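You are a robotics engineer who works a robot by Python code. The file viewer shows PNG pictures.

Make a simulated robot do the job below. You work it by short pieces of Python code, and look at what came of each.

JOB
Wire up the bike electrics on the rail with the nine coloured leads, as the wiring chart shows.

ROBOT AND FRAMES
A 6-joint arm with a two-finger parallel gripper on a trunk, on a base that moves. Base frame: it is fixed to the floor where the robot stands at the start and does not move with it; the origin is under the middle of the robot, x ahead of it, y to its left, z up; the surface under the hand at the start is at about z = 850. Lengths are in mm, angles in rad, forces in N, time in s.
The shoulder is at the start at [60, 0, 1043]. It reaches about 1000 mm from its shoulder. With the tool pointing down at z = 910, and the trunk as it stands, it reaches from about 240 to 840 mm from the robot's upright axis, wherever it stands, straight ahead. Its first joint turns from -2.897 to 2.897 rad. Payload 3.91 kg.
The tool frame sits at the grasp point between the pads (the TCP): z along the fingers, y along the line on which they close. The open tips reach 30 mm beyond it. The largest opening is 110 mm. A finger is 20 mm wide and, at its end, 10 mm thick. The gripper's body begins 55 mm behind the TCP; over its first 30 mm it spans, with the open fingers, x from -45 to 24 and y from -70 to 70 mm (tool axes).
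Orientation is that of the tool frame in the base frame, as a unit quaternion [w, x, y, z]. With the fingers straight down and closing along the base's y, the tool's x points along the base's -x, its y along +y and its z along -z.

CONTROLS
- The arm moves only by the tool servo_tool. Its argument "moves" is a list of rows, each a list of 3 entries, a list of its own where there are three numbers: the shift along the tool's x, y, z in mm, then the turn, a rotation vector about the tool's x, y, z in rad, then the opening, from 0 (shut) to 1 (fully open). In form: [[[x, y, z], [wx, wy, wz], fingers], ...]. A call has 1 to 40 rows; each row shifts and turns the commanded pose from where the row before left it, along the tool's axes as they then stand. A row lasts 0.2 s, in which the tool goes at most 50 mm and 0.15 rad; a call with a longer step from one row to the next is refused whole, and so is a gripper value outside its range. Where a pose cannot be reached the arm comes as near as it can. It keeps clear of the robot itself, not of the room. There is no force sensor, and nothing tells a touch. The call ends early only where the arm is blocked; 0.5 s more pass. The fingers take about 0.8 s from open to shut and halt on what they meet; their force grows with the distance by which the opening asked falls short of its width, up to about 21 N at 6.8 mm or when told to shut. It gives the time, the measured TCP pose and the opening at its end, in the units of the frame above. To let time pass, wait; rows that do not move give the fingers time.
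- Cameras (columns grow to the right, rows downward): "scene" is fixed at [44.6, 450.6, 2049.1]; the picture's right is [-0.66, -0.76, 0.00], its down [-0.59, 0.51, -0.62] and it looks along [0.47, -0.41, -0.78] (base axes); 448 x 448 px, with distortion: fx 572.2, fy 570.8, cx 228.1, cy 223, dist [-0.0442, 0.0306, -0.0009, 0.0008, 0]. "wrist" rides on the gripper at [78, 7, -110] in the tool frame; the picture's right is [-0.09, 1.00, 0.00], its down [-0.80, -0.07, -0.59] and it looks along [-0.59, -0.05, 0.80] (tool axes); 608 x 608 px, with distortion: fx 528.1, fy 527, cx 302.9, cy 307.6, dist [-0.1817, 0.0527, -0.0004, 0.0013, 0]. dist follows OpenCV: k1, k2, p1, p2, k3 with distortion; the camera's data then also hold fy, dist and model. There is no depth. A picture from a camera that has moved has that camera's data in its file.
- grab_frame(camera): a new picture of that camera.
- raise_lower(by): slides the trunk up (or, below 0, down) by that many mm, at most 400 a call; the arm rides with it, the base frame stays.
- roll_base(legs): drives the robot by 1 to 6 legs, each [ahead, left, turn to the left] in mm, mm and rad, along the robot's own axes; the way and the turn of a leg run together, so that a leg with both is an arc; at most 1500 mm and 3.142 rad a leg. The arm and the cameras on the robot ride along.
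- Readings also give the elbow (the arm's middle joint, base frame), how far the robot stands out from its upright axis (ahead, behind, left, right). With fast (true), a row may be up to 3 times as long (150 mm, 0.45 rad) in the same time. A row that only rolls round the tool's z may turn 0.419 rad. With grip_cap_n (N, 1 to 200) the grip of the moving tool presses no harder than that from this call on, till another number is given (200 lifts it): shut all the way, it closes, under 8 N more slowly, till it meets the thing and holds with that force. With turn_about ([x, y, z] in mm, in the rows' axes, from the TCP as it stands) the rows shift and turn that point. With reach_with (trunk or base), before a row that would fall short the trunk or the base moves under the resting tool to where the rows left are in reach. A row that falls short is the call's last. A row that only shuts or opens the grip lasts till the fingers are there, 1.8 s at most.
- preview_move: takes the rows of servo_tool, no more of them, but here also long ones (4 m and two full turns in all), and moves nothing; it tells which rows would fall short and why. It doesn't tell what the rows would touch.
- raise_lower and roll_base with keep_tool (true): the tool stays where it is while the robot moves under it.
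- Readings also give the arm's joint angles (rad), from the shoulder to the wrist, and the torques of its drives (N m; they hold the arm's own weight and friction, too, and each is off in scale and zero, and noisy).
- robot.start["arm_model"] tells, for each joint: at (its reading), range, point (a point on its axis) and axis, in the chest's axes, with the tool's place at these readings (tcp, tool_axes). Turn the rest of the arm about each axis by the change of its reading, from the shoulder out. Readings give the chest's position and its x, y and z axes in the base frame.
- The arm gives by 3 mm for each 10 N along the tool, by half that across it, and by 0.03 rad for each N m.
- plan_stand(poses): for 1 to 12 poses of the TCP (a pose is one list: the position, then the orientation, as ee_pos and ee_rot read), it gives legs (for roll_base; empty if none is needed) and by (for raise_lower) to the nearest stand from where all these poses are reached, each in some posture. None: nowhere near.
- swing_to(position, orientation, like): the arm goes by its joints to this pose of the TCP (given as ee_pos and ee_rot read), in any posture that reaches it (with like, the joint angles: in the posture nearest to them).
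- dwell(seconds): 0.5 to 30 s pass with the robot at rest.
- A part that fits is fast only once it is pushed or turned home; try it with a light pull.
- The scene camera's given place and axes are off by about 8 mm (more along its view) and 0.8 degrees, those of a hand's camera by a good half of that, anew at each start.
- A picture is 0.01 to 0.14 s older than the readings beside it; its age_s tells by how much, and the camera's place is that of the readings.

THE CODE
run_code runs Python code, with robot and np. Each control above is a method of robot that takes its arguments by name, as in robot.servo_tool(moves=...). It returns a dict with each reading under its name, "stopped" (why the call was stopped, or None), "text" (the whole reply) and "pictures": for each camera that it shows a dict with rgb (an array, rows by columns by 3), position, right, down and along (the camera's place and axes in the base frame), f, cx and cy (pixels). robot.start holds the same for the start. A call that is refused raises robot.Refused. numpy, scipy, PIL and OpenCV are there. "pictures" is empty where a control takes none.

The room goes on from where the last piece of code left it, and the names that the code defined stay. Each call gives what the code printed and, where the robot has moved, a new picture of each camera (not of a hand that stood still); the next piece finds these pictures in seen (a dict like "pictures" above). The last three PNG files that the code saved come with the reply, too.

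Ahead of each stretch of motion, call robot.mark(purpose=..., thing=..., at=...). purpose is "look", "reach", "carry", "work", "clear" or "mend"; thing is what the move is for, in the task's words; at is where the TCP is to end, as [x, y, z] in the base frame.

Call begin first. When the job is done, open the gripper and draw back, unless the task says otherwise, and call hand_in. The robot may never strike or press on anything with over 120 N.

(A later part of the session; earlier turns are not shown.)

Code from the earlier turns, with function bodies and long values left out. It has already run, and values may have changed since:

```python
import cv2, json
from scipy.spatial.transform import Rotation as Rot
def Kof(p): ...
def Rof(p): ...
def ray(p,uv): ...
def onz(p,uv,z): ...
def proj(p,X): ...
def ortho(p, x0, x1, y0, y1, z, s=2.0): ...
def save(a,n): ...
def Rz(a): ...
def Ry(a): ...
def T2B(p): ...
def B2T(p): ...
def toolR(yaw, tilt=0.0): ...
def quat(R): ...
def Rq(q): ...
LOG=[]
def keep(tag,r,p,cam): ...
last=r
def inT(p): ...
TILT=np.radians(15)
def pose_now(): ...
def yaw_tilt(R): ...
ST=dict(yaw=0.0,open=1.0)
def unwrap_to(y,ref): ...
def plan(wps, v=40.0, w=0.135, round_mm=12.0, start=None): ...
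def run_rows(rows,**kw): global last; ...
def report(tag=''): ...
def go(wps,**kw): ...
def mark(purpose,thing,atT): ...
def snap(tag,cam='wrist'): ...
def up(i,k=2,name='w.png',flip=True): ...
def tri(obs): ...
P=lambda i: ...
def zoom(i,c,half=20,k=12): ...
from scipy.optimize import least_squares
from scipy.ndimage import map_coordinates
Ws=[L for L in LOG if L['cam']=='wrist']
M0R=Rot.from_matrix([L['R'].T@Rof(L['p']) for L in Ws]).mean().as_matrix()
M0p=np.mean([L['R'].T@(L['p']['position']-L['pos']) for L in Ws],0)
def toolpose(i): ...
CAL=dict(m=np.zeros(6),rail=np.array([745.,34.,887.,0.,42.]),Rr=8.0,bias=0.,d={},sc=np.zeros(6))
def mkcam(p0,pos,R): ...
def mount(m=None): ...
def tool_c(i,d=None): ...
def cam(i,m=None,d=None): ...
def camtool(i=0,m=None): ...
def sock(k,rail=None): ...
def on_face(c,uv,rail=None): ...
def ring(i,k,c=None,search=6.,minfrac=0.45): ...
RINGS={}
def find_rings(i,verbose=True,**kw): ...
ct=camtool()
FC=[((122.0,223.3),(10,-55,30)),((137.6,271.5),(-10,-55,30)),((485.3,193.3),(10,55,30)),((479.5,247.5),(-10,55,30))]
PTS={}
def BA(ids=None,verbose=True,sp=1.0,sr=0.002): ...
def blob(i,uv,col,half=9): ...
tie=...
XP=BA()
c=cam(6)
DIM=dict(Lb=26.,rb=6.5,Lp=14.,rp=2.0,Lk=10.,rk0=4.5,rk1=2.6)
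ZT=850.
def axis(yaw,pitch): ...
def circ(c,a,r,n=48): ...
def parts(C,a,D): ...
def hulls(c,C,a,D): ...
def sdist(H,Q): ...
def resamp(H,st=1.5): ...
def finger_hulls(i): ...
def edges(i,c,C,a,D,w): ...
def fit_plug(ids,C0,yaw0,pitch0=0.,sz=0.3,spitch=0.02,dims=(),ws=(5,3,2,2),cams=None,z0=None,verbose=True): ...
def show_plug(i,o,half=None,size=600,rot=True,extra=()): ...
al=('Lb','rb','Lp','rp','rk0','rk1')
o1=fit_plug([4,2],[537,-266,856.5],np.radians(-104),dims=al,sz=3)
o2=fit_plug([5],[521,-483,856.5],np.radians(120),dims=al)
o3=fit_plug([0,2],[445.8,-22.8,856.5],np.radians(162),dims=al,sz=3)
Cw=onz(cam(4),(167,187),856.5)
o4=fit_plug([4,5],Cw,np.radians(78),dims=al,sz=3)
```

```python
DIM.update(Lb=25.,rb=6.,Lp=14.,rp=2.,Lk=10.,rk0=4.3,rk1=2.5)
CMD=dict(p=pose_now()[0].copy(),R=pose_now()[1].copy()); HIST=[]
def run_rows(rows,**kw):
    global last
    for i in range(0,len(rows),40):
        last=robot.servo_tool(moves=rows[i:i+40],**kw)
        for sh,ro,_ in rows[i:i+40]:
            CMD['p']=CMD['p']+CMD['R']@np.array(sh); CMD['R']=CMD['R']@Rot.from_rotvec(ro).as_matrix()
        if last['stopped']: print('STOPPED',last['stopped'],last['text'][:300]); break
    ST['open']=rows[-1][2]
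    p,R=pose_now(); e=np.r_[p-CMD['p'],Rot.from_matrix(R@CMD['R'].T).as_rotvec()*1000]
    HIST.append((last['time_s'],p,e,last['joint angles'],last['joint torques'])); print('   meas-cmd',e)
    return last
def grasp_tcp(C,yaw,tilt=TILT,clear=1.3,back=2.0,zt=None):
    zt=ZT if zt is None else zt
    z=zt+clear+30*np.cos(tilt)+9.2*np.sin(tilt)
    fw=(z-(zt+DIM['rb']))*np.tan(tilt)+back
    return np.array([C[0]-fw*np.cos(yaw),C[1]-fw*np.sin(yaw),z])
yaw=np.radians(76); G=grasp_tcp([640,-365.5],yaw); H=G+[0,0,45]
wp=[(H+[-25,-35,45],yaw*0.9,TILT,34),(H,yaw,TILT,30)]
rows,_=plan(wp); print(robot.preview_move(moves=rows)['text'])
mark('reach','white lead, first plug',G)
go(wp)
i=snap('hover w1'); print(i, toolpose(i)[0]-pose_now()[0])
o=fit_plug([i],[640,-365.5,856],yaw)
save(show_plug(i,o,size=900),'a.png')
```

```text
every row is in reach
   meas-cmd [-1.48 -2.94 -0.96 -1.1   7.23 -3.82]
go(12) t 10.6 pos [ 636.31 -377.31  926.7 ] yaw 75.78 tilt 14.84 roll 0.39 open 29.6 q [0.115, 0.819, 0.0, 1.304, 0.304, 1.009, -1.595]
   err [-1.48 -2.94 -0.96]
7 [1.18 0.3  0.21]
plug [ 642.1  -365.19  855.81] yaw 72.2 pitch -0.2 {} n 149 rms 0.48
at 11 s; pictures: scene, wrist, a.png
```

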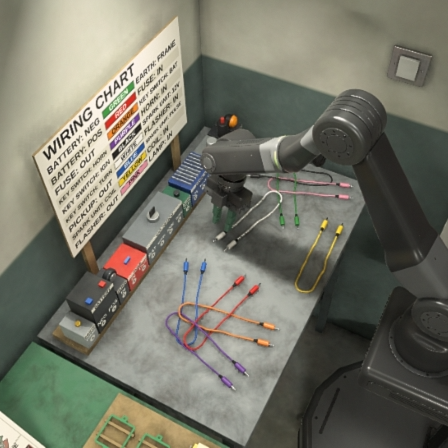

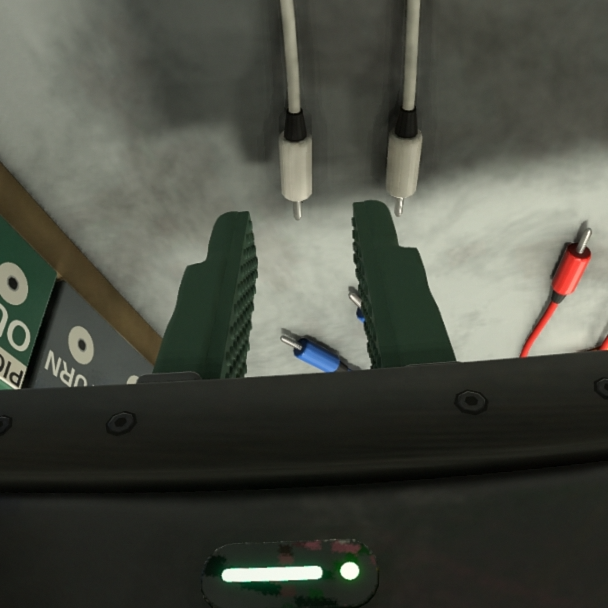

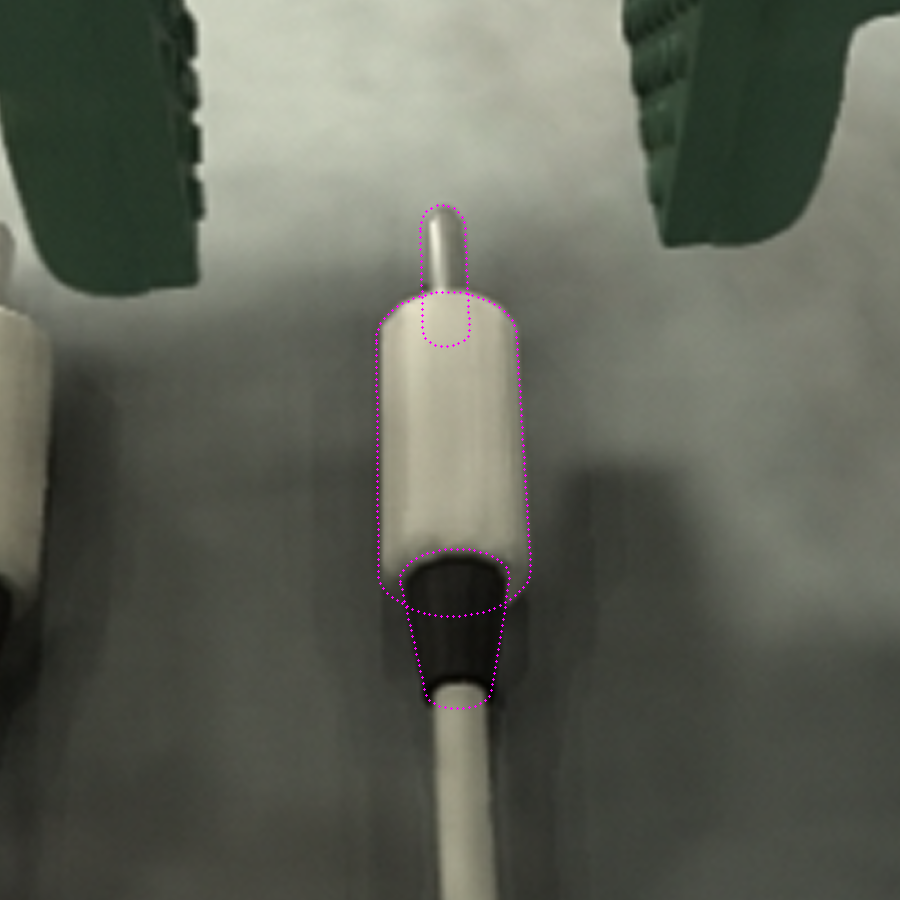

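```python
print(seen['wrist']['position']-LOG[7]['p']['position'], np.abs(seen['wrist']['rgb'].astype(int)-LOG[7]['p']['rgb']).mean())
w1=cv2.cvtColor(seen['wrist']['rgb'],7).astype('f4'); w0=cv2.cvtColor(LOG[7]['p']['rgb'],7).astype('f4')
print(cv2.phaseCorrelate(w0[60:200,240:460],w1[60:200,240:460]))
find_rings(7); XP=BA()
for ids,C,y in (([7],[642,-365,856],72),([7,4],[642,-365,856],72),([7,5],[642,-365,856],72),([7,2],[537.3,-267,856],-105),([7,4],[537.3,-267,856],-105),([4,2],[537.3,-267,856],-105),([7,4],[600,-353,856],72)):
    print(ids,end=' '); o=fit_plug(ids,C,np.radians(y),sz=5)
o=fit_plug([7],[642,-365,856],np.radians(72),dims=('Lb','rb','Lp','rp','rk0','rk1'),sz=0.1,spitch=0.002)
ct=camtool(7); im=LOG[7]['p']['rgb'].copy(); im=cv2.resize(im[150:400,130:480],None,fx=4,fy=4,interpolation=cv2.INTER_CUBIC)
for H in finger_hulls(7):
    for q in resamp(H,3): cv2.circle(im,(int((q[0]-130+.5)*4),int((q[1]-150+.5)*4)),1,(255,0,255),-1)
save(im,'a.png')
```

```text
[0. 0. 0.] 5.429277217509234
((0.5151544094187841, -0.02282695163387416), 0.9897846648133831)
7 9 off [0.   2.49 1.68] rad 8.13 n 72 rms 0.04 score 0.95 [ 80.96 344.68]
7 10 off [0.   2.54 1.85] rad 8.07 n 55 rms 0.05 score 0.75 [ 11.78 283.1 ]
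rms 0.3127226035909613 mount [-0.57 -1.32 -3.16] [-3.59 -5.24 -0.98] sd [0.51 0.45 1.08] [1.65 2.23 2.16]
rail [748.21  36.09 892.53] ang mrad -3.11 sp 41.859 sd [1.09 1.1  1.36 0.   0.09] Rr,bias,fw,fz [ 8.12 -0.02  9.17 29.95]
scene [ 5.43 -1.23 -5.57] [11.13 -3.71 -3.36]
  0 [0.05 0.12 0.19] [ 0.43 -0.1  -0.46]
  2 [ 0.18 -0.39 -0.01] [-0.39 -0.19 -0.41]
  4 [-1.    0.85  0.38] [0.25 0.38 2.55]
  5 [ 0.82  0.61 -0.16] [ 0.2  -0.47 -0.09]
  7 [-0.15 -1.31 -0.34] [ 0.07  0.06 -1.06]
[7] plug [ 642.99 -363.56  851.76] yaw 72.0 pitch 0.7 {} n 162 rms 0.46
[7, 4] plug [ 642.09 -366.14  855.15] yaw 71.9 pitch 0.1 {} n 258 rms 0.52
[7, 5] plug [ 642.13 -366.1   855.16] yaw 71.9 pitch -0.3 {} n 232 rms 0.50
[7, 2] plug [ 538.24 -267.28  855.25] yaw -106.0 pitch -0.0 {} n 193 rms 0.45
[7, 4] plug [ 538.05 -266.52  854.73] yaw -106.3 pitch -0.3 {} n 223 rms 0.47
[4, 2] plug [ 537.43 -266.53  856.44] yaw -105.8 pitch 0.3 {} n 183 rms 0.53
[7, 4] plug [ 600.15 -352.34  857.21] yaw 72.9 pitch -1.6 {} n 137 rms 0.54
plug [ 641.98 -366.73  856.  ] yaw 71.6 pitch -0.0 {'Lb': np.float64(25.42), 'rb': np.float64(5.77), 'Lp': np.float64(13.68), 'rp': np.float64(1.51), 'rk0': np.float64(4.17), 'rk1': np.float64(2.68)} n 161 rms 0.24
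at 11 s; pictures: a.png
```

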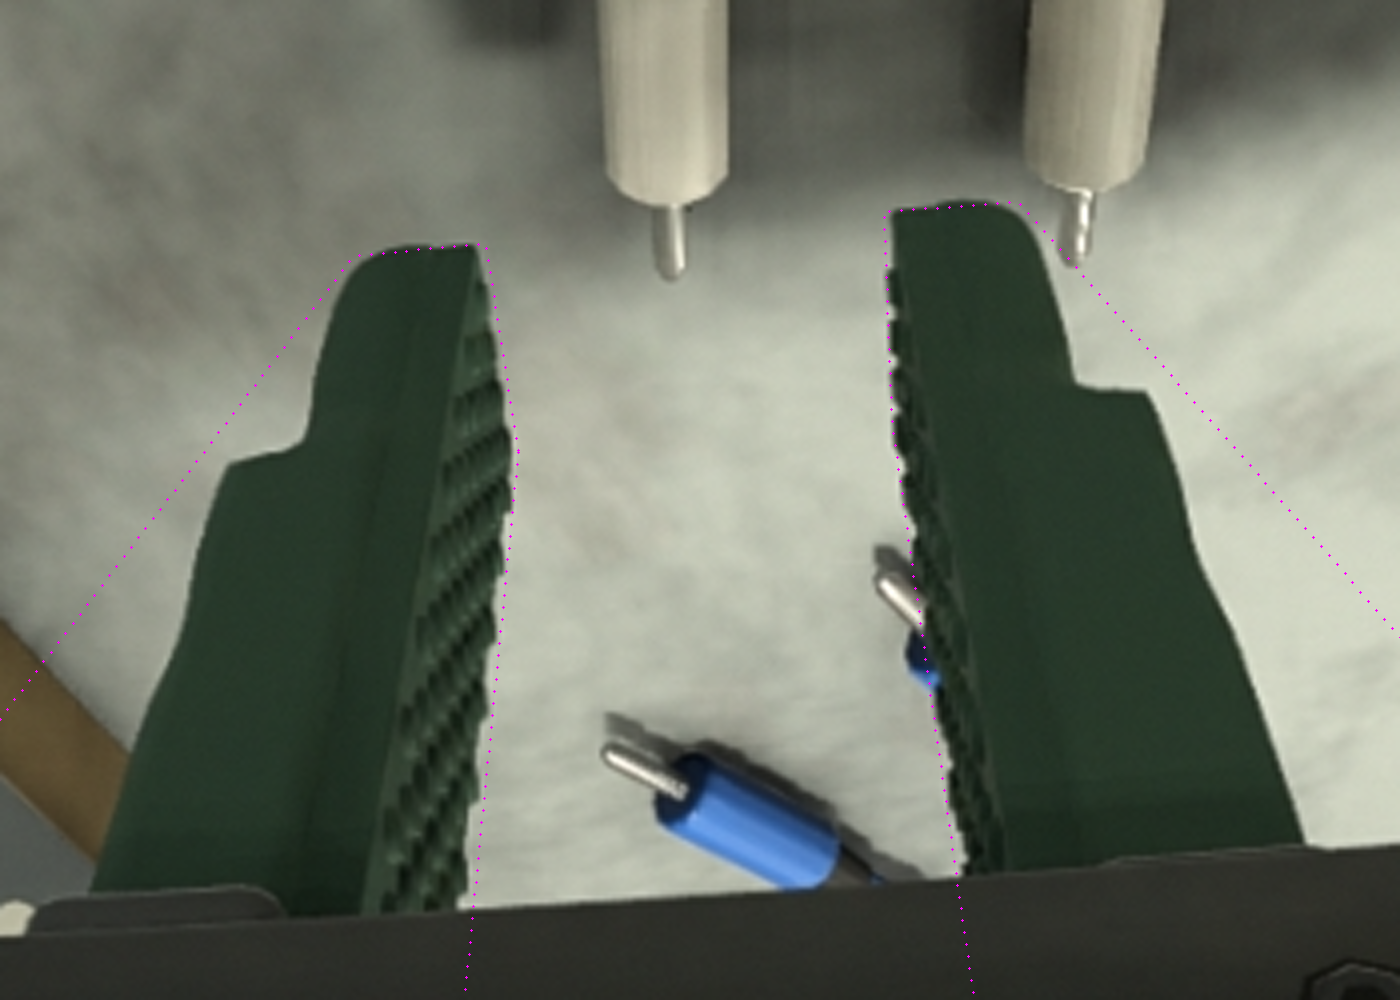

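```python
DIM.update(Lb=25.3,rb=5.9,Lp=13.8,rp=1.8,Lk=10.,rk0=4.2,rk1=2.6)
def finger_hulls(i):
    ct=camtool(i); o=LOG[i]['open']/2; out=[]
    for sg in (-1,1):
        for sec in (((30,9.2,9.5),(0,9.5,11)),((5,9.5,16),(-45,11,20))):
            X=[[x,sg*(o+y),z] for z,w,th in sec for x in (-w,w) for y in (0,th)]
            uv=proj(ct,X); out.append(uv[cv2.convexHull(uv.astype('f4'),returnPoints=False).ravel()])
    return out
ZT=849.7
o=fit_plug([7],[642,-366.5,ZT+6],np.radians(72),sz=0.1,spitch=0.005)
G=grasp_tcp(o['C'],o['yaw']); print(G,tool_c(7)[0])
mark('reach','white lead, first plug',G)
go([(G+[0,0,14],o['yaw'],TILT,28),(G,o['yaw'],TILT,26)],start=tool_c(7),v=20,round_mm=4)
i=snap('down w1'); print(i,toolpose(i)[0]-G)
o=fit_plug([i],o['C'],o['yaw'],sz=0.1,spitch=0.005)
tp,tR=tool_c(i); print('in tool',tR.T@(o['C']-tp))
find_rings(i)
save(show_plug(i,o,size=900),'a.png')
```

```text
plug [ 642.   -366.58  855.68] yaw 71.7 pitch -0.0 {} n 163 rms 0.36
[ 639.12 -375.29  882.36] [ 637.34 -378.32  926.58]
   meas-cmd [-1.73 -2.21 -1.86 -3.3   4.21 -0.5 ]
go(4) t 11.8 pos [ 638.15 -373.42  881.6 ] yaw 71.94 tilt 15.03 roll -0.18 open 25.8 q [0.11, 0.883, 0.0, 1.332, 0.333, 0.894, -1.569]
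   err [-0.97  1.87 -0.76]
8 [2.   1.01 0.41]
plug [ 641.47 -366.68  855.68] yaw 73.9 pitch -0.0 {} n 47 rms 0.54
in tool [-0.01  2.13 28.05]
at 12 s; pictures: scene, wrist, a.png
```

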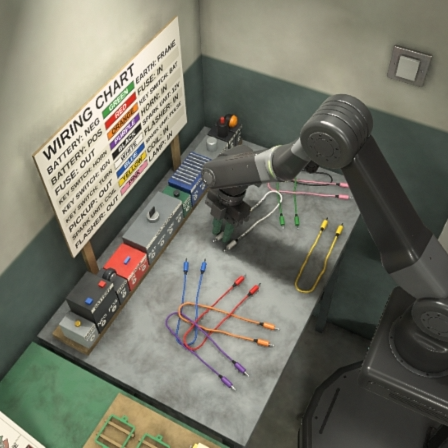

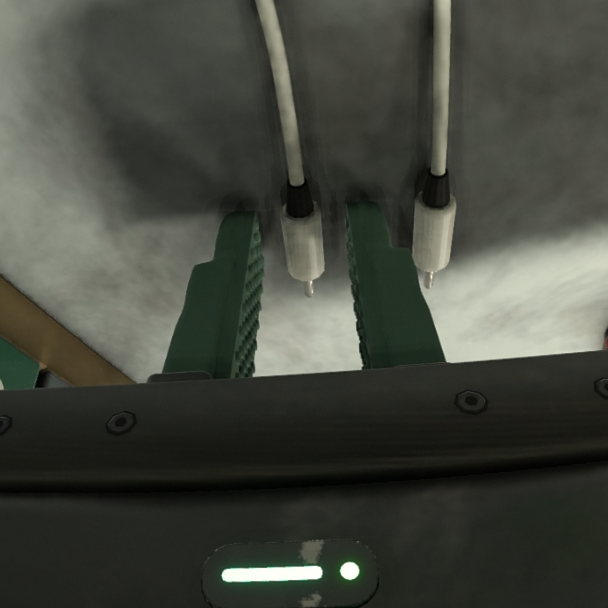

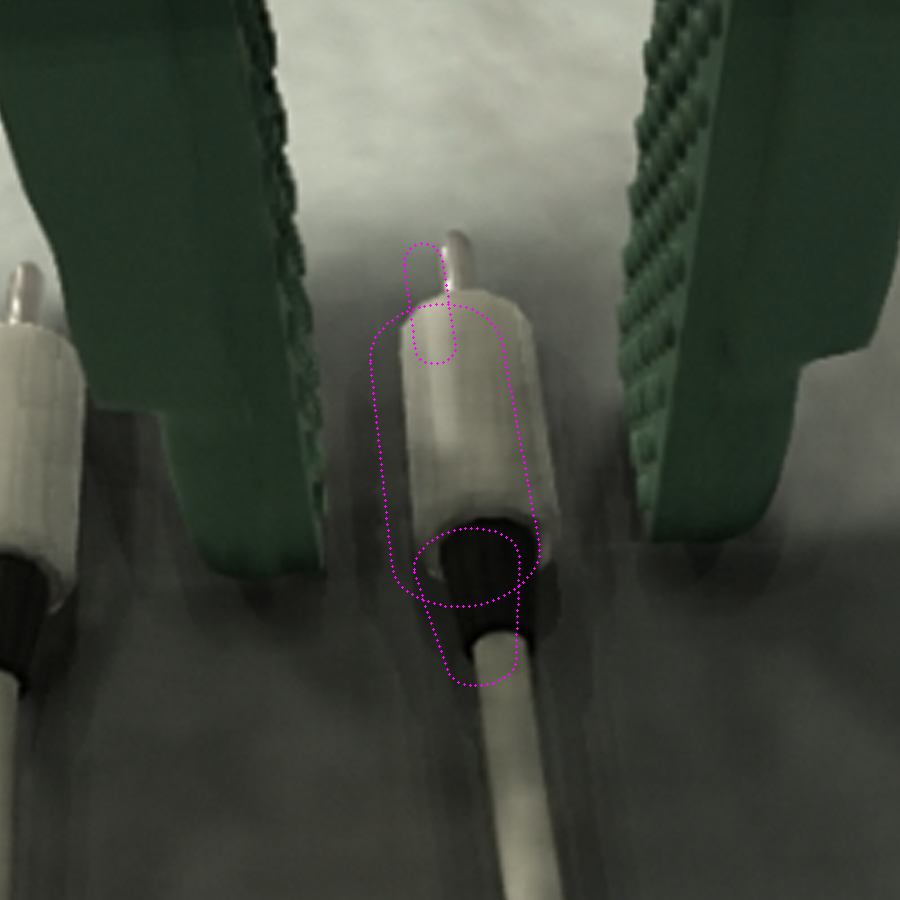

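```python
def edge_score(i,c,C,a,D,GX):
    Hs=hulls(c,C,a,D); FH=GX['FH']; sc=0;n=0
    for j in (0,2,1):
        Q=resamp(Hs[j],2.); _,N=sdist(Hs[j],Q); ok=(Q[:,0]>1)&(Q[:,0]<606)&(Q[:,1]>1)&(Q[:,1]<385-Q[:,0]*0.055)
        if j==1: ok&=sdist(Hs[0],Q)[0]>1
        if j==0: ok&=sdist(Hs[2],Q)[0]>0
        Q,N=Q[ok],N[ok]; ix=np.round(Q).astype(int)
        g=GX['gx'][ix[:,1],ix[:,0]]*N[:,:1]+GX['gy'][ix[:,1],ix[:,0]]*N[:,1:]
        v=np.sqrt((g**2).sum(1)+3*((g-g.mean(1,keepdims=True))**2).sum(1))
        sc+=np.sqrt(v)[~GX['mask'][ix[:,1],ix[:,0]]].sum()
    return sc
def grads(i):
    img=cv2.GaussianBlur(LOG[i]['p']['rgb'].astype('f4'),(0,0),1.0)
    m=np.zeros(img.shape[:2],'u1'); FH=finger_hulls(i)
    for H in FH: cv2.fillConvexPoly(m,np.round(H).astype('i4'),1)
    return dict(gx=cv2.Sobel(img,-1,1,0)/8,gy=cv2.Sobel(img,-1,0,1)/8,mask=m>0,FH=FH)
def coarse(i,c,C,yaw,pitch=0.,rng=5.,ry=8.):
    GX=grads(i); best=(-1,)
    a=axis(yaw,pitch); l=np.array([-np.sin(yaw),np.cos(yaw),0]); C=np.array(C,float)
    for dy in np.radians(np.arange(-ry,ry+.1,4)):
        Hs=hulls(c,C,axis(yaw+dy,pitch),DIM); Q=[];N=[]
        for j in (0,1,2):
            q=resamp(Hs[j],1.5); n=sdist(Hs[j],q)[1]; ok=np.ones(len(q),bool)
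            if j==1: ok&=sdist(Hs[0],q)[0]>1
            if j==0: ok&=sdist(Hs[2],q)[0]>0
            Q.append(q[ok]);N.append(n[ok])
        Q=np.concatenate(Q);N=np.concatenate(N); p0=proj(c,C); ja=proj(c,C+a)-p0; jl=proj(c,C+l)-p0
        for s1 in np.arange(-rng,rng+.01,0.5):
            for s2 in np.arange(-rng,rng+.01,0.5):
                ix=np.clip(np.round(Q+ja*s1+jl*s2).astype(int),0,607)
                g=GX['gx'][ix[:,1],ix[:,0]]*N[:,:1]+GX['gy'][ix[:,1],ix[:,0]]*N[:,1:]
                v=np.sqrt(np.sqrt((g**2).sum(1)+3*((g-g.mean(1,keepdims=True))**2).sum(1)))
                sc=v[~GX['mask'][ix[:,1],ix[:,0]]].sum()/len(Q)
                if sc>best[0]: best=(sc,C+a*s1+l*s2,yaw+dy)
    return best[1],best[2]
def find_plug(i,C,yaw,rng=5.,ry=8.,sz=0.1,spitch=0.01,c=None,**kw):
    c=cam(i) if c is None else c
    C2,y2=coarse(i,c,C,yaw,rng=rng,ry=ry)
    return fit_plug([i],C2,y2,sz=sz,spitch=spitch,ws=(3,2,2),cams={i:c},**kw)
# hand frame H: origin TCP, x along the pin (level when the tool is tilted by TILT), z up
RH=toolR(0,TILT)
def camH(i):
    mp,mR=mount(); return mkcam(LOG[i]['p'],RH@mp,RH@mR)
o=find_plug(8,[9,0,-26.7],0,c=camH(8)); a0=show_plug(8,o,size=700)
o2=find_plug(8,o['C'],0,c=camH(8),sz=5,rng=1,ry=0)
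def grip(mm): 
    run_rows([[[0,0,0],[0,0,0],mm/110]]); print('opening',last['opening'])
grip(0)
i=snap('grip w1'); o=find_plug(i,[9,0,-26.7],0,c=camH(i)); print(i)
save(np.hstack([a0,show_plug(i,o,size=700)]),'a.png')
```

```text
plug [  8.55  -0.2  -26.72] yaw -0.3 pitch -0.4 {} n 170 rms 0.35
plug [  9.01  -0.22 -27.17] yaw -0.3 pitch -0.3 {} n 171 rms 0.35
   meas-cmd [-2.2  -2.03 -1.76 -1.51  5.06 -0.31]
opening 10.4
plug [  8.45  -0.08 -26.71] yaw -0.4 pitch -0.1 {} n 79 rms 0.43
9
at 13 s; pictures: scene, wrist, a.png
```

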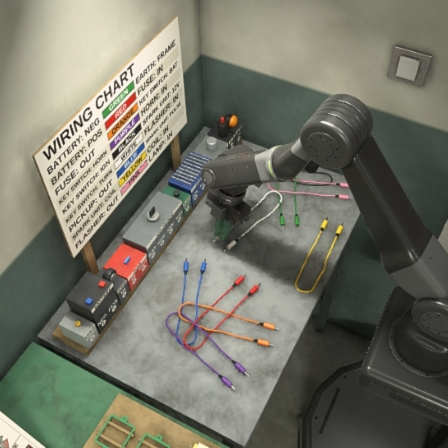

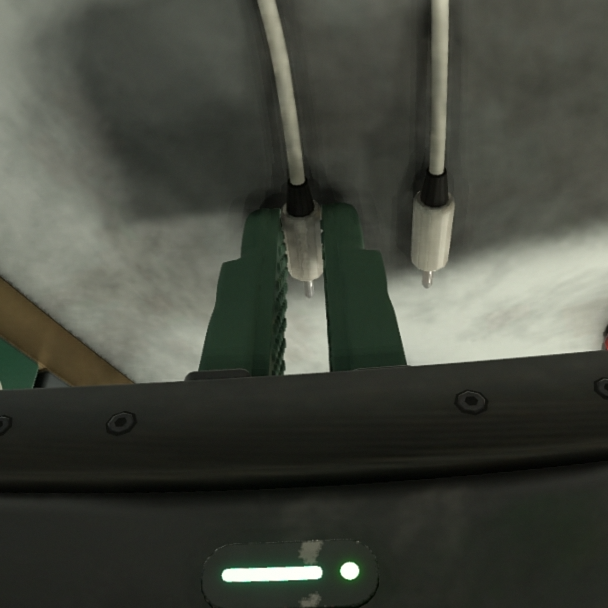

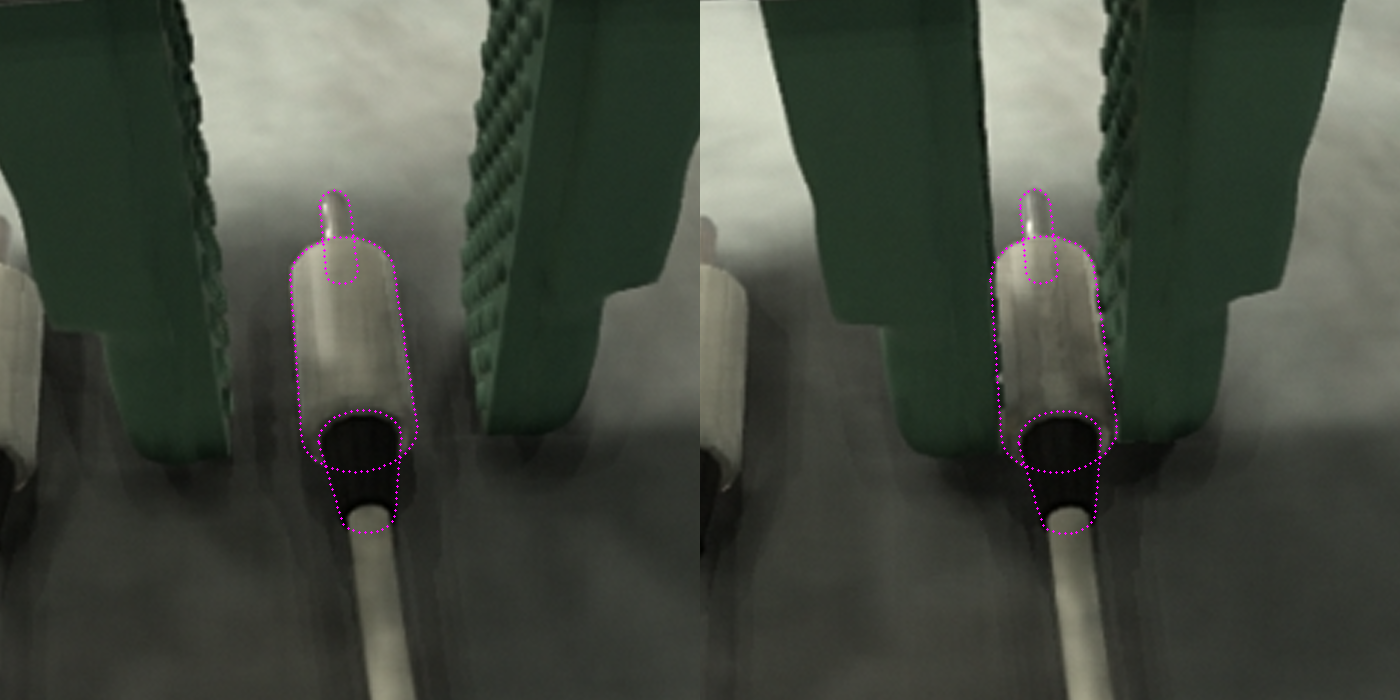

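```python
HAND=dict(o)
def tipH(o): return o['C']+o['a']*(o['D']['Lb']/2+o['D']['Lp'])
def localize(i,search=6.,verbose=False):
    CAL['d'].pop(i,None)
    for it in range(2):
        out=find_rings(i,verbose=False,search=search if it==0 else 2.,minfrac=0.3)
        if not out: print('no rings'); return None
        def f(d):
            c=cam(i,None,d); res=[d[:3]/1.5,d[3:]/0.002]
            for o in out:
                Q=on_face(c,o['edge'][::2]); C=sock(o['k']); s=c['f']/np.linalg.norm(C-c['position'])
                res.append(((np.linalg.norm(Q-C,axis=1)-CAL['Rr'])*s-CAL['bias'])/0.5)
            return np.concatenate(res)
        r=least_squares(f,CAL['d'].get(i,np.zeros(6)),x_scale=[1,1,1,.002,.002,.002],loss='soft_l1'); CAL['d'][i]=r.x
    print('loc',i,'rings',[(o['k'],o['n']) for o in out],'d',r.x[:3],r.x[3:]*1000,'rms %.2f'%np.sqrt(np.mean(r.fun**2)))
    return out
def hand_plug(i,ref,verbose=True):
    o=find_plug(i,ref['C'],ref['yaw'],rng=2.5,ry=4,sz=0.05,spitch=0.03,c=camH(i),verbose=verbose); return o
def rel(i,k,o):
    tp,tR=tool_c(i); tipT=tp+tR@RH.T@tipH(o); aT=tR@RH.T@o['a']
    e=sock(k)-tipT
    print('socket - tip (u,v,z)',e,'pin yaw %.2f pitch %.2f'%(np.degrees(np.arctan2(aT[1],aT[0])),np.degrees(np.arcsin(aT[2]))))
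    return e,aT
def show_ins(i,k,o,size=900):
    t=np.linspace(0,2*np.pi,40); E=np.c_[0*t,np.cos(t),np.sin(t)]; c=cam(i)
    ex=[proj(c,sock(k)+E*r) for r in (CAL['Rr'],2.3)]
    o2=dict(o); im=show_plug(i,o,size=size,half=125,extra=ex); return im
RAILYAW=lambda: CAL['rail'][3]
def pre_tcp(k,o,gap):
    return sock(k)-[gap,0,0]-Rz(RAILYAW())@tipH(o)
k=9; Pp=pre_tcp(k,HAND,10); p0,_=pose_now(); print(Pp)
mark('carry','white lead to KEY SWITCH: TURN',pre_tcp(k,HAND,-14))
go([(p0+[0,0,22],np.radians(70),TILT,0),(Pp+[-28,-4,10],np.radians(8),TILT,0),(Pp,RAILYAW(),TILT,0)],start=(G,toolR(np.radians(71.7),TILT)),v=25,round_mm=6)
i=snap('pre w1'); localize(i); o=hand_plug(i,HAND); e,aT=rel(i,k,o)
save(show_ins(i,k,o),'a.png')
```

```text
[ 702.14 -340.29  919.28]
   meas-cmd [-1.63 -2.7  -2.85 -1.02 -0.82  2.6 ]
go(11) t 15.2 pos [ 700.83 -338.72  918.1 ] yaw 0.24 tilt 15.47 roll 0.10 open 10.4 q [-0.052, 0.852, 0.0, 1.33, -0.019, 0.689, 0.066]
   err [-1.31  1.58 -1.18]
loc 10 rings [(7, 72), (8, 72), (9, 54), (10, 62), (11, 72)] d [-1.51  0.67 -0.62] [1.24 1.06 1.68] rms 0.28
plug [  8.31  -0.05 -26.7 ] yaw 0.0 pitch 0.2 {} n 77 rms 0.30
socket - tip (u,v,z) [12.42 -3.26 -0.03] pin yaw 0.36 pitch 0.64
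at 15 s; pictures: scene, wrist, a.png
```

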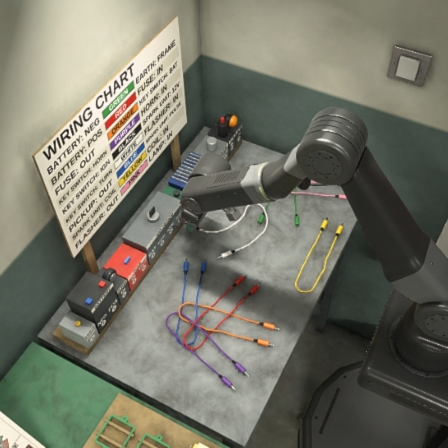

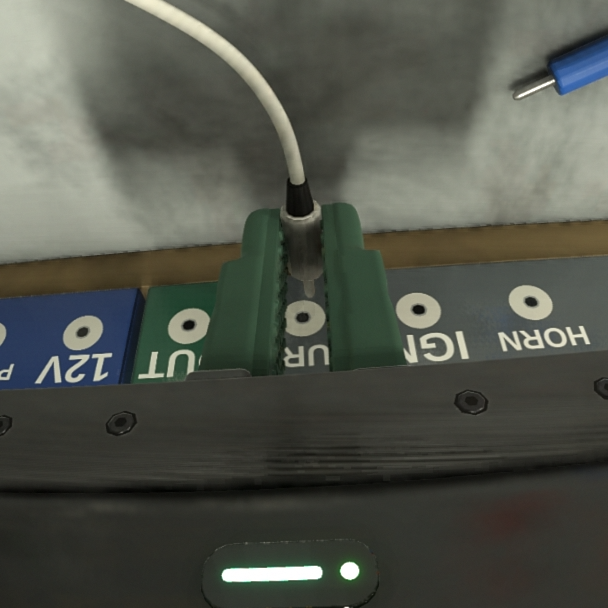

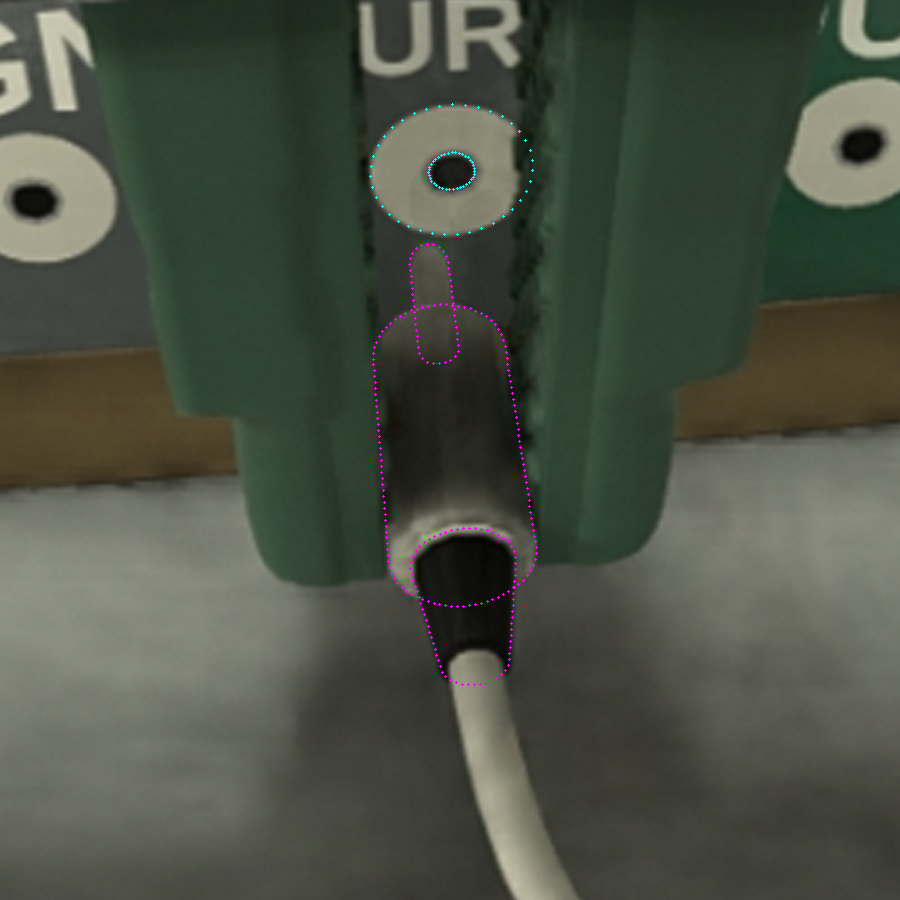

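```python
XP=BA(); o=hand_plug(10,HAND); e,aT=rel(10,9,o)
def shift(dT,n=1,opening=None,rot=None,R=None):
    # straight move by dT (table axes) in n rows
    R=pose_now()[1] if R is None else R
    op=ST['open'] if opening is None else opening/110
    ro=np.zeros(3) if rot is None else R.T@np.array(rot)
    return [[[float(x) for x in R.T@np.array(dT)/n],[float(x) for x in ro/n],op] for _ in range(n)]
run_rows(shift(e-[3,0,0],2)); report()
i=snap('near w1'); localize(i); o=hand_plug(i,HAND); e,aT=rel(i,k,o)
print('moved',tool_c(i)[0]-tool_c(10)[0])
save(show_ins(i,k,o),'a.png')
```

```text
rms 0.3263265748504684 mount [-0.35 -1.42 -3.39] [-4.1  -6.08 -0.98] sd [0.48 0.4  1.07] [1.31 1.98 2.  ]
rail [748.82  36.01 892.98] ang mrad -3.75 sp 41.878 sd [1.   0.96 1.24 0.   0.08] Rr,bias,fw,fz [ 8.1   0.    9.19 29.79]
scene [ 5.18 -1.06 -5.1 ] [11.19 -4.31 -3.69]
  0 [0.2  0.09 0.34] [ 0.54 -0.36 -0.7 ]
  2 [ 0.33 -0.46  0.02] [-0.48 -0.36 -0.45]
  4 [-0.79  0.74  0.46] [-0.02  0.19  2.04]
  5 [ 0.9   0.34 -0.11] [-0.06 -0.56 -0.55]
  7 [ 0.27 -1.39 -0.21] [-0.06 -0.26 -0.95]
  10 [-1.04  0.5  -0.45] [0.72 0.58 0.91]
plug [  8.38  -0.08 -26.7 ] yaw 0.0 pitch 0.5 {} n 76 rms 0.31
socket - tip (u,v,z) [12.24 -3.27  0.11] pin yaw 0.32 pitch 0.92
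   meas-cmd [-1.87 -1.95 -2.05 -0.92  1.18  4.6 ]
 t 17.7 pos [ 709.83 -341.26  919.  ] yaw 0.36 tilt 15.36 roll 0.11 open 10.4 q [-0.047, 0.867, 0.0, 1.293, -0.016, 0.71, 0.056]
loc 11 rings [(7, 72), (8, 72), (9, 37), (10, 72), (11, 72)] d [-0.45  0.56  0.72] [-0.92  0.44  0.23] rms 0.30
plug [  8.83  -1.74 -26.71] yaw -5.1 pitch 0.5 {} n 62 rms 0.50
socket - tip (u,v,z) [ 1.55  3.42 -0.52] pin yaw -4.76 pitch 0.87
moved [10.35 -2.71  0.66]
at 18 s; pictures: scene, wrist, a.png
```

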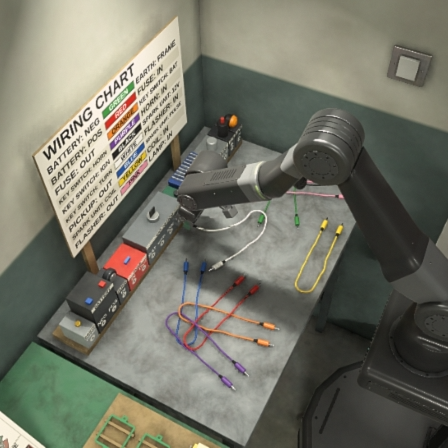

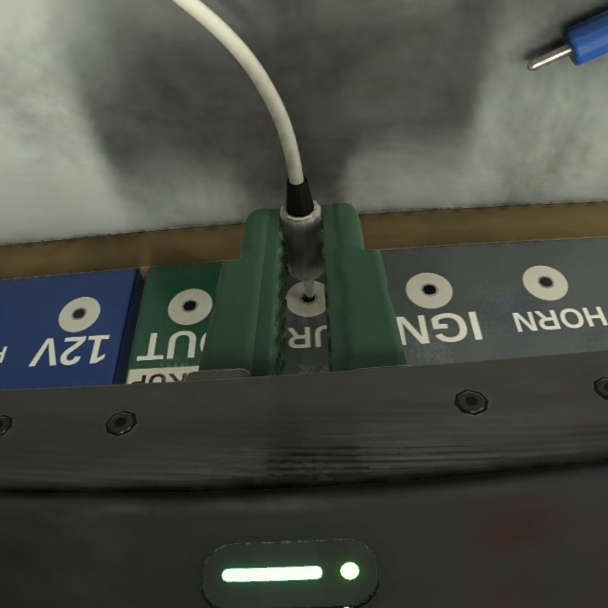

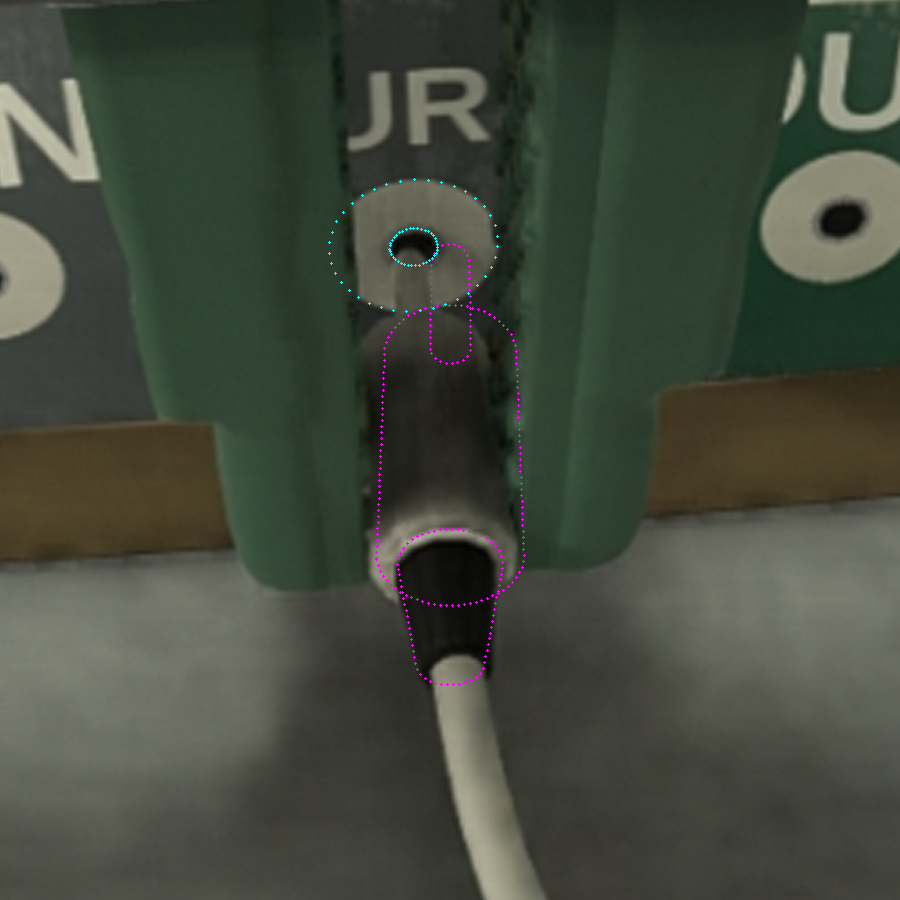

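```python
HAND=hand_plug(10,HAND); e,aT=rel(11,9,HAND)
mark('work','press the white plug into KEY SWITCH: TURN',pre_tcp(9,HAND,-14))
run_rows(shift([0.5,e[1],e[2]],1)+shift([e[0]-0.5+13.8+1.0,0,0],5)); report()
i=snap('in w1'); localize(i); e,aT=rel(i,k,HAND); print(last['joint torques'],HIST[-2][4])
save(show_ins(i,k,HAND),'a.png')
```

```text
plug [  8.38  -0.08 -26.7 ] yaw 0.0 pitch 0.5 {} n 76 rms 0.31
socket - tip (u,v,z) [ 1.92 -0.63 -0.52] pin yaw 0.43 pitch 0.87
   meas-cmd [-3.77 -2.08 -1.64 -1.82  5.66  2.13]
 t 19.3 pos [ 724.63 -342.09  918.9 ] yaw 0.22 tilt 15.10 roll 0.06 open 10.4 q [-0.044, 0.897, 0.0, 1.232, -0.014, 0.749, 0.052]
loc 12 rings [(7, 72), (8, 72), (10, 72), (11, 72)] d [-0.55  1.2   0.03] [-0.71  1.25  1.99] rms 0.31
socket - tip (u,v,z) [-11.59  -0.05  -0.36] pin yaw 0.39 pitch 0.52
[0.14, -22.43, -0.73, -8.15, -1.14, -2.03, -0.02] [0.76, -23.55, -0.44, -5.95, -0.74, -0.27, -0.09]
at 19 s; pictures: scene, wrist, a.png
```

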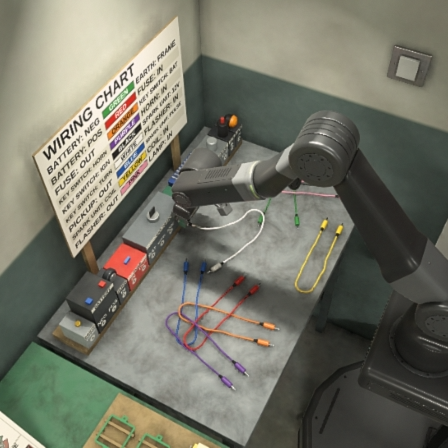

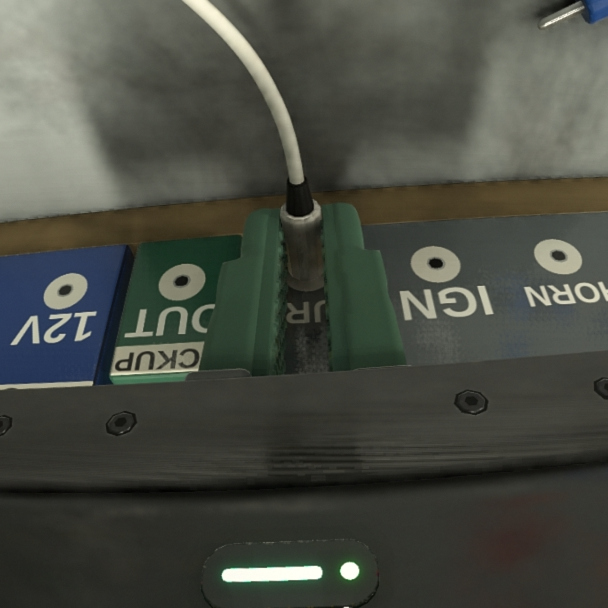

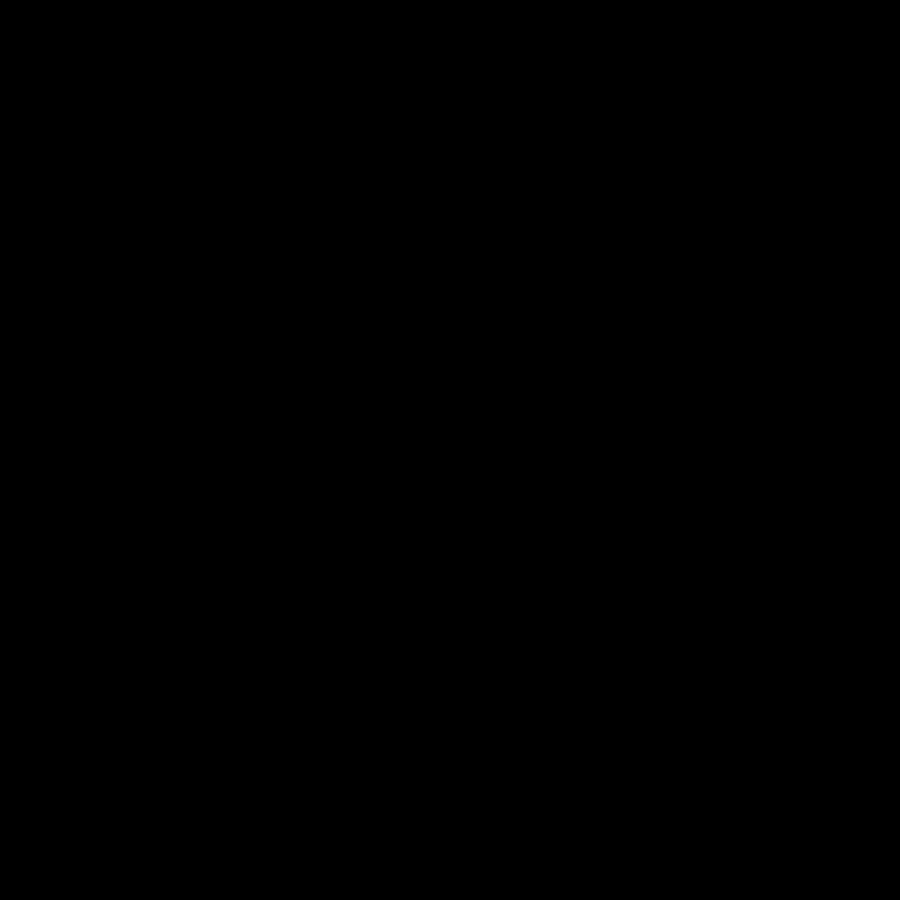

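```python
def show_ins(i,k,o,size=900,gain=True):
    t=np.linspace(0,2*np.pi,40); E=np.c_[0*t,np.cos(t),np.sin(t)]; c=cam(i)
    ex=[proj(c,sock(k)+E*r) for r in (CAL['Rr'],2.3)]
    o2=dict(o); o2['cams']={i:camH(i)}; im=show_plug(i,o2,size=size,half=105,extra=ex)
    return (255*(im/255)**0.65).astype('u1') if gain else im
run_rows(shift([4,0,0],2)); report()
i=snap('in w1 b'); localize(i); e,aT=rel(i,k,HAND); print(last['joint torques'])
save(np.hstack([show_ins(12,k,HAND,700),show_ins(i,k,HAND,700)]),'a.png')
```

```text
meas-cmd [-6.   -1.37 -0.07  0.86  9.19  2.5 ]
 t 20.0 pos [ 726.41 -341.39  920.5 ] yaw 0.24 tilt 14.90 roll 0.21 open 10.4 q [-0.044, 0.902, 0.0, 1.222, -0.014, 0.761, 0.052]
loc 13 rings [(7, 72), (8, 72), (10, 72), (11, 72)] d [-0.37  0.6  -0.7 ] [ 0.13 -0.63  1.57] rms 0.30
socket - tip (u,v,z) [-13.05  -0.05  -0.33] pin yaw 0.37 pitch 0.19
[0.16, -23.82, -0.59, -10.32, -1.3, -2.8, -0.02]
at 20 s; pictures: scene, wrist, a.png
```

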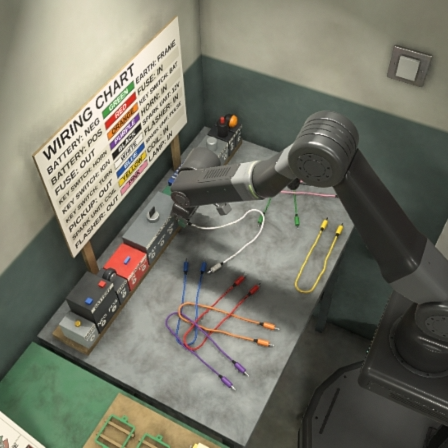

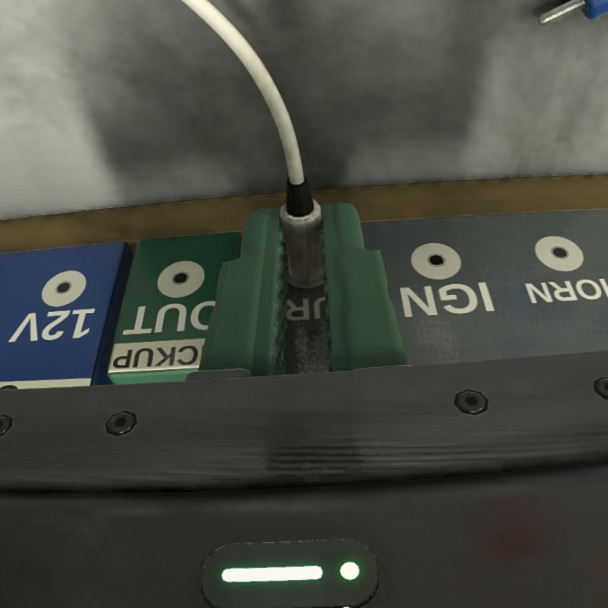

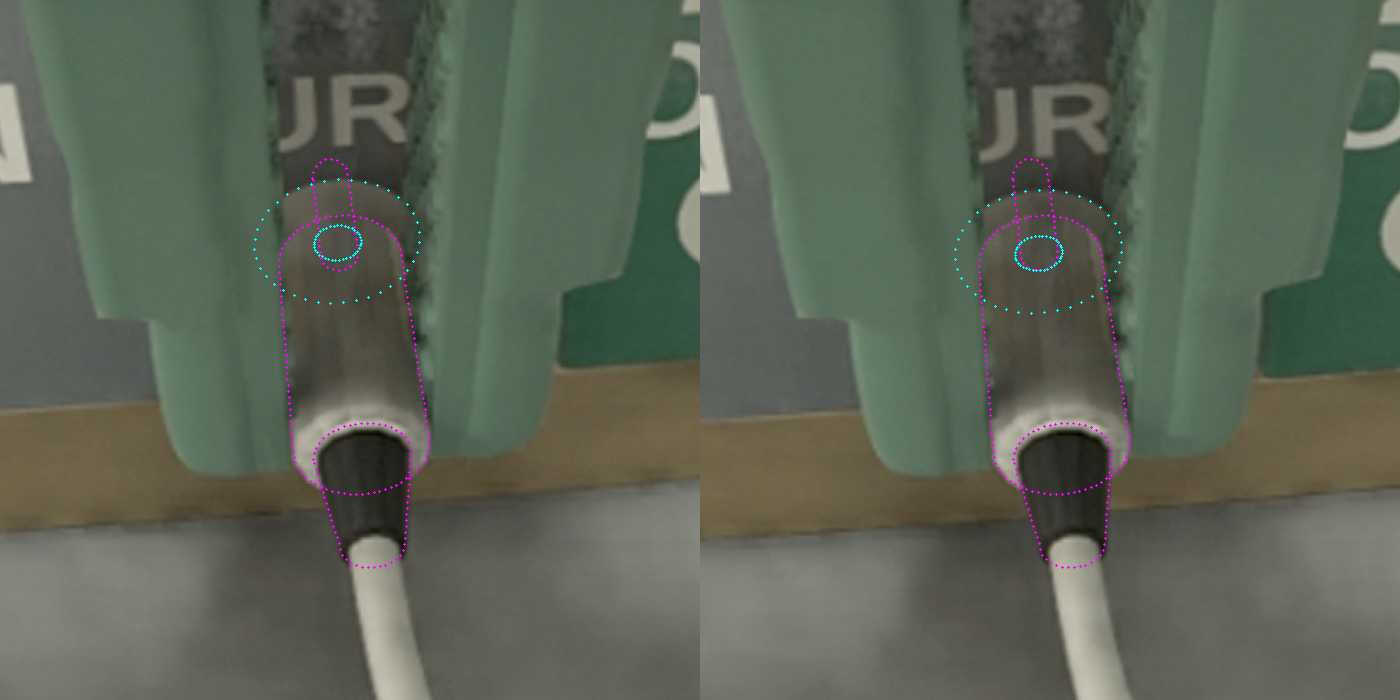

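```python
def hand_shift(i,j):
    # how far the plug's boot moved in the picture between j and i (px), and in mm along the pin
    g=lambda n: cv2.cvtColor(LOG[n]['p']['rgb'],7).astype('f4')
    c=camH(i); ctr=proj(c,HAND['C']-HAND['a']*17); x,y=int(ctr[0]),int(ctr[1])
    T=g(j)[y-18:y+18,x-13:x+14]; I=g(i)[y-18-30:y+18+15,x-13-5:x+14+5]
    m=cv2.matchTemplate(I,T,cv2.TM_CCOEFF_NORMED); iy,ix=np.unravel_index(m.argmax(),m.shape)
    dy=iy-30.0
    if 0<iy<m.shape[0]-1: a,b,cc=m[iy-1:iy+2,ix]; dy+=0.5*(a-cc)/(a-2*b+cc)
    s=(proj(c,HAND['C']-HAND['a']*16)-ctr)[1]
    return dy/s, ix-5, float(m.max())
run_rows(shift([3,0,0],2)); report()
i=snap('in w1 c'); localize(i); e,aT=rel(i,k,HAND); print(last['joint torques'])
for j in (11,12,13,14): print(j,hand_shift(j,10))
save(np.hstack([show_ins(13,k,HAND,700),show_ins(i,k,HAND,700)]),'a.png')
```

```text
meas-cmd [-8.57 -1.1   0.11 -4.34 24.55  1.44]
 t 20.7 pos [ 726.83 -341.13  920.7 ] yaw 0.18 tilt 14.02 roll -0.09 open 10.4 q [-0.045, 0.908, 0.0, 1.208, -0.019, 0.78, 0.059]
loc 14 rings [(7, 72), (8, 72), (10, 72), (11, 72)] d [-2.06  1.59 -0.53] [-0.21  0.18  0.94] rms 0.31
socket - tip (u,v,z) [-13.18  -0.08  -0.21] pin yaw 0.22 pitch -0.44
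[-1.15, -24.5, -0.52, -13.73, -1.53, -4.55, -0.05]
11 (np.float64(-0.07378837998833764), np.int64(0), 0.9872029423713684)
12 (np.float64(-0.17481412139708383), np.int64(0), 0.9675333499908447)
13 (np.float64(-0.14672943955635487), np.int64(0), 0.9690383076667786)
14 (np.float64(-0.3090786019984882), np.int64(0), 0.9709422588348389)
at 21 s; pictures: scene, wrist, a.png
```

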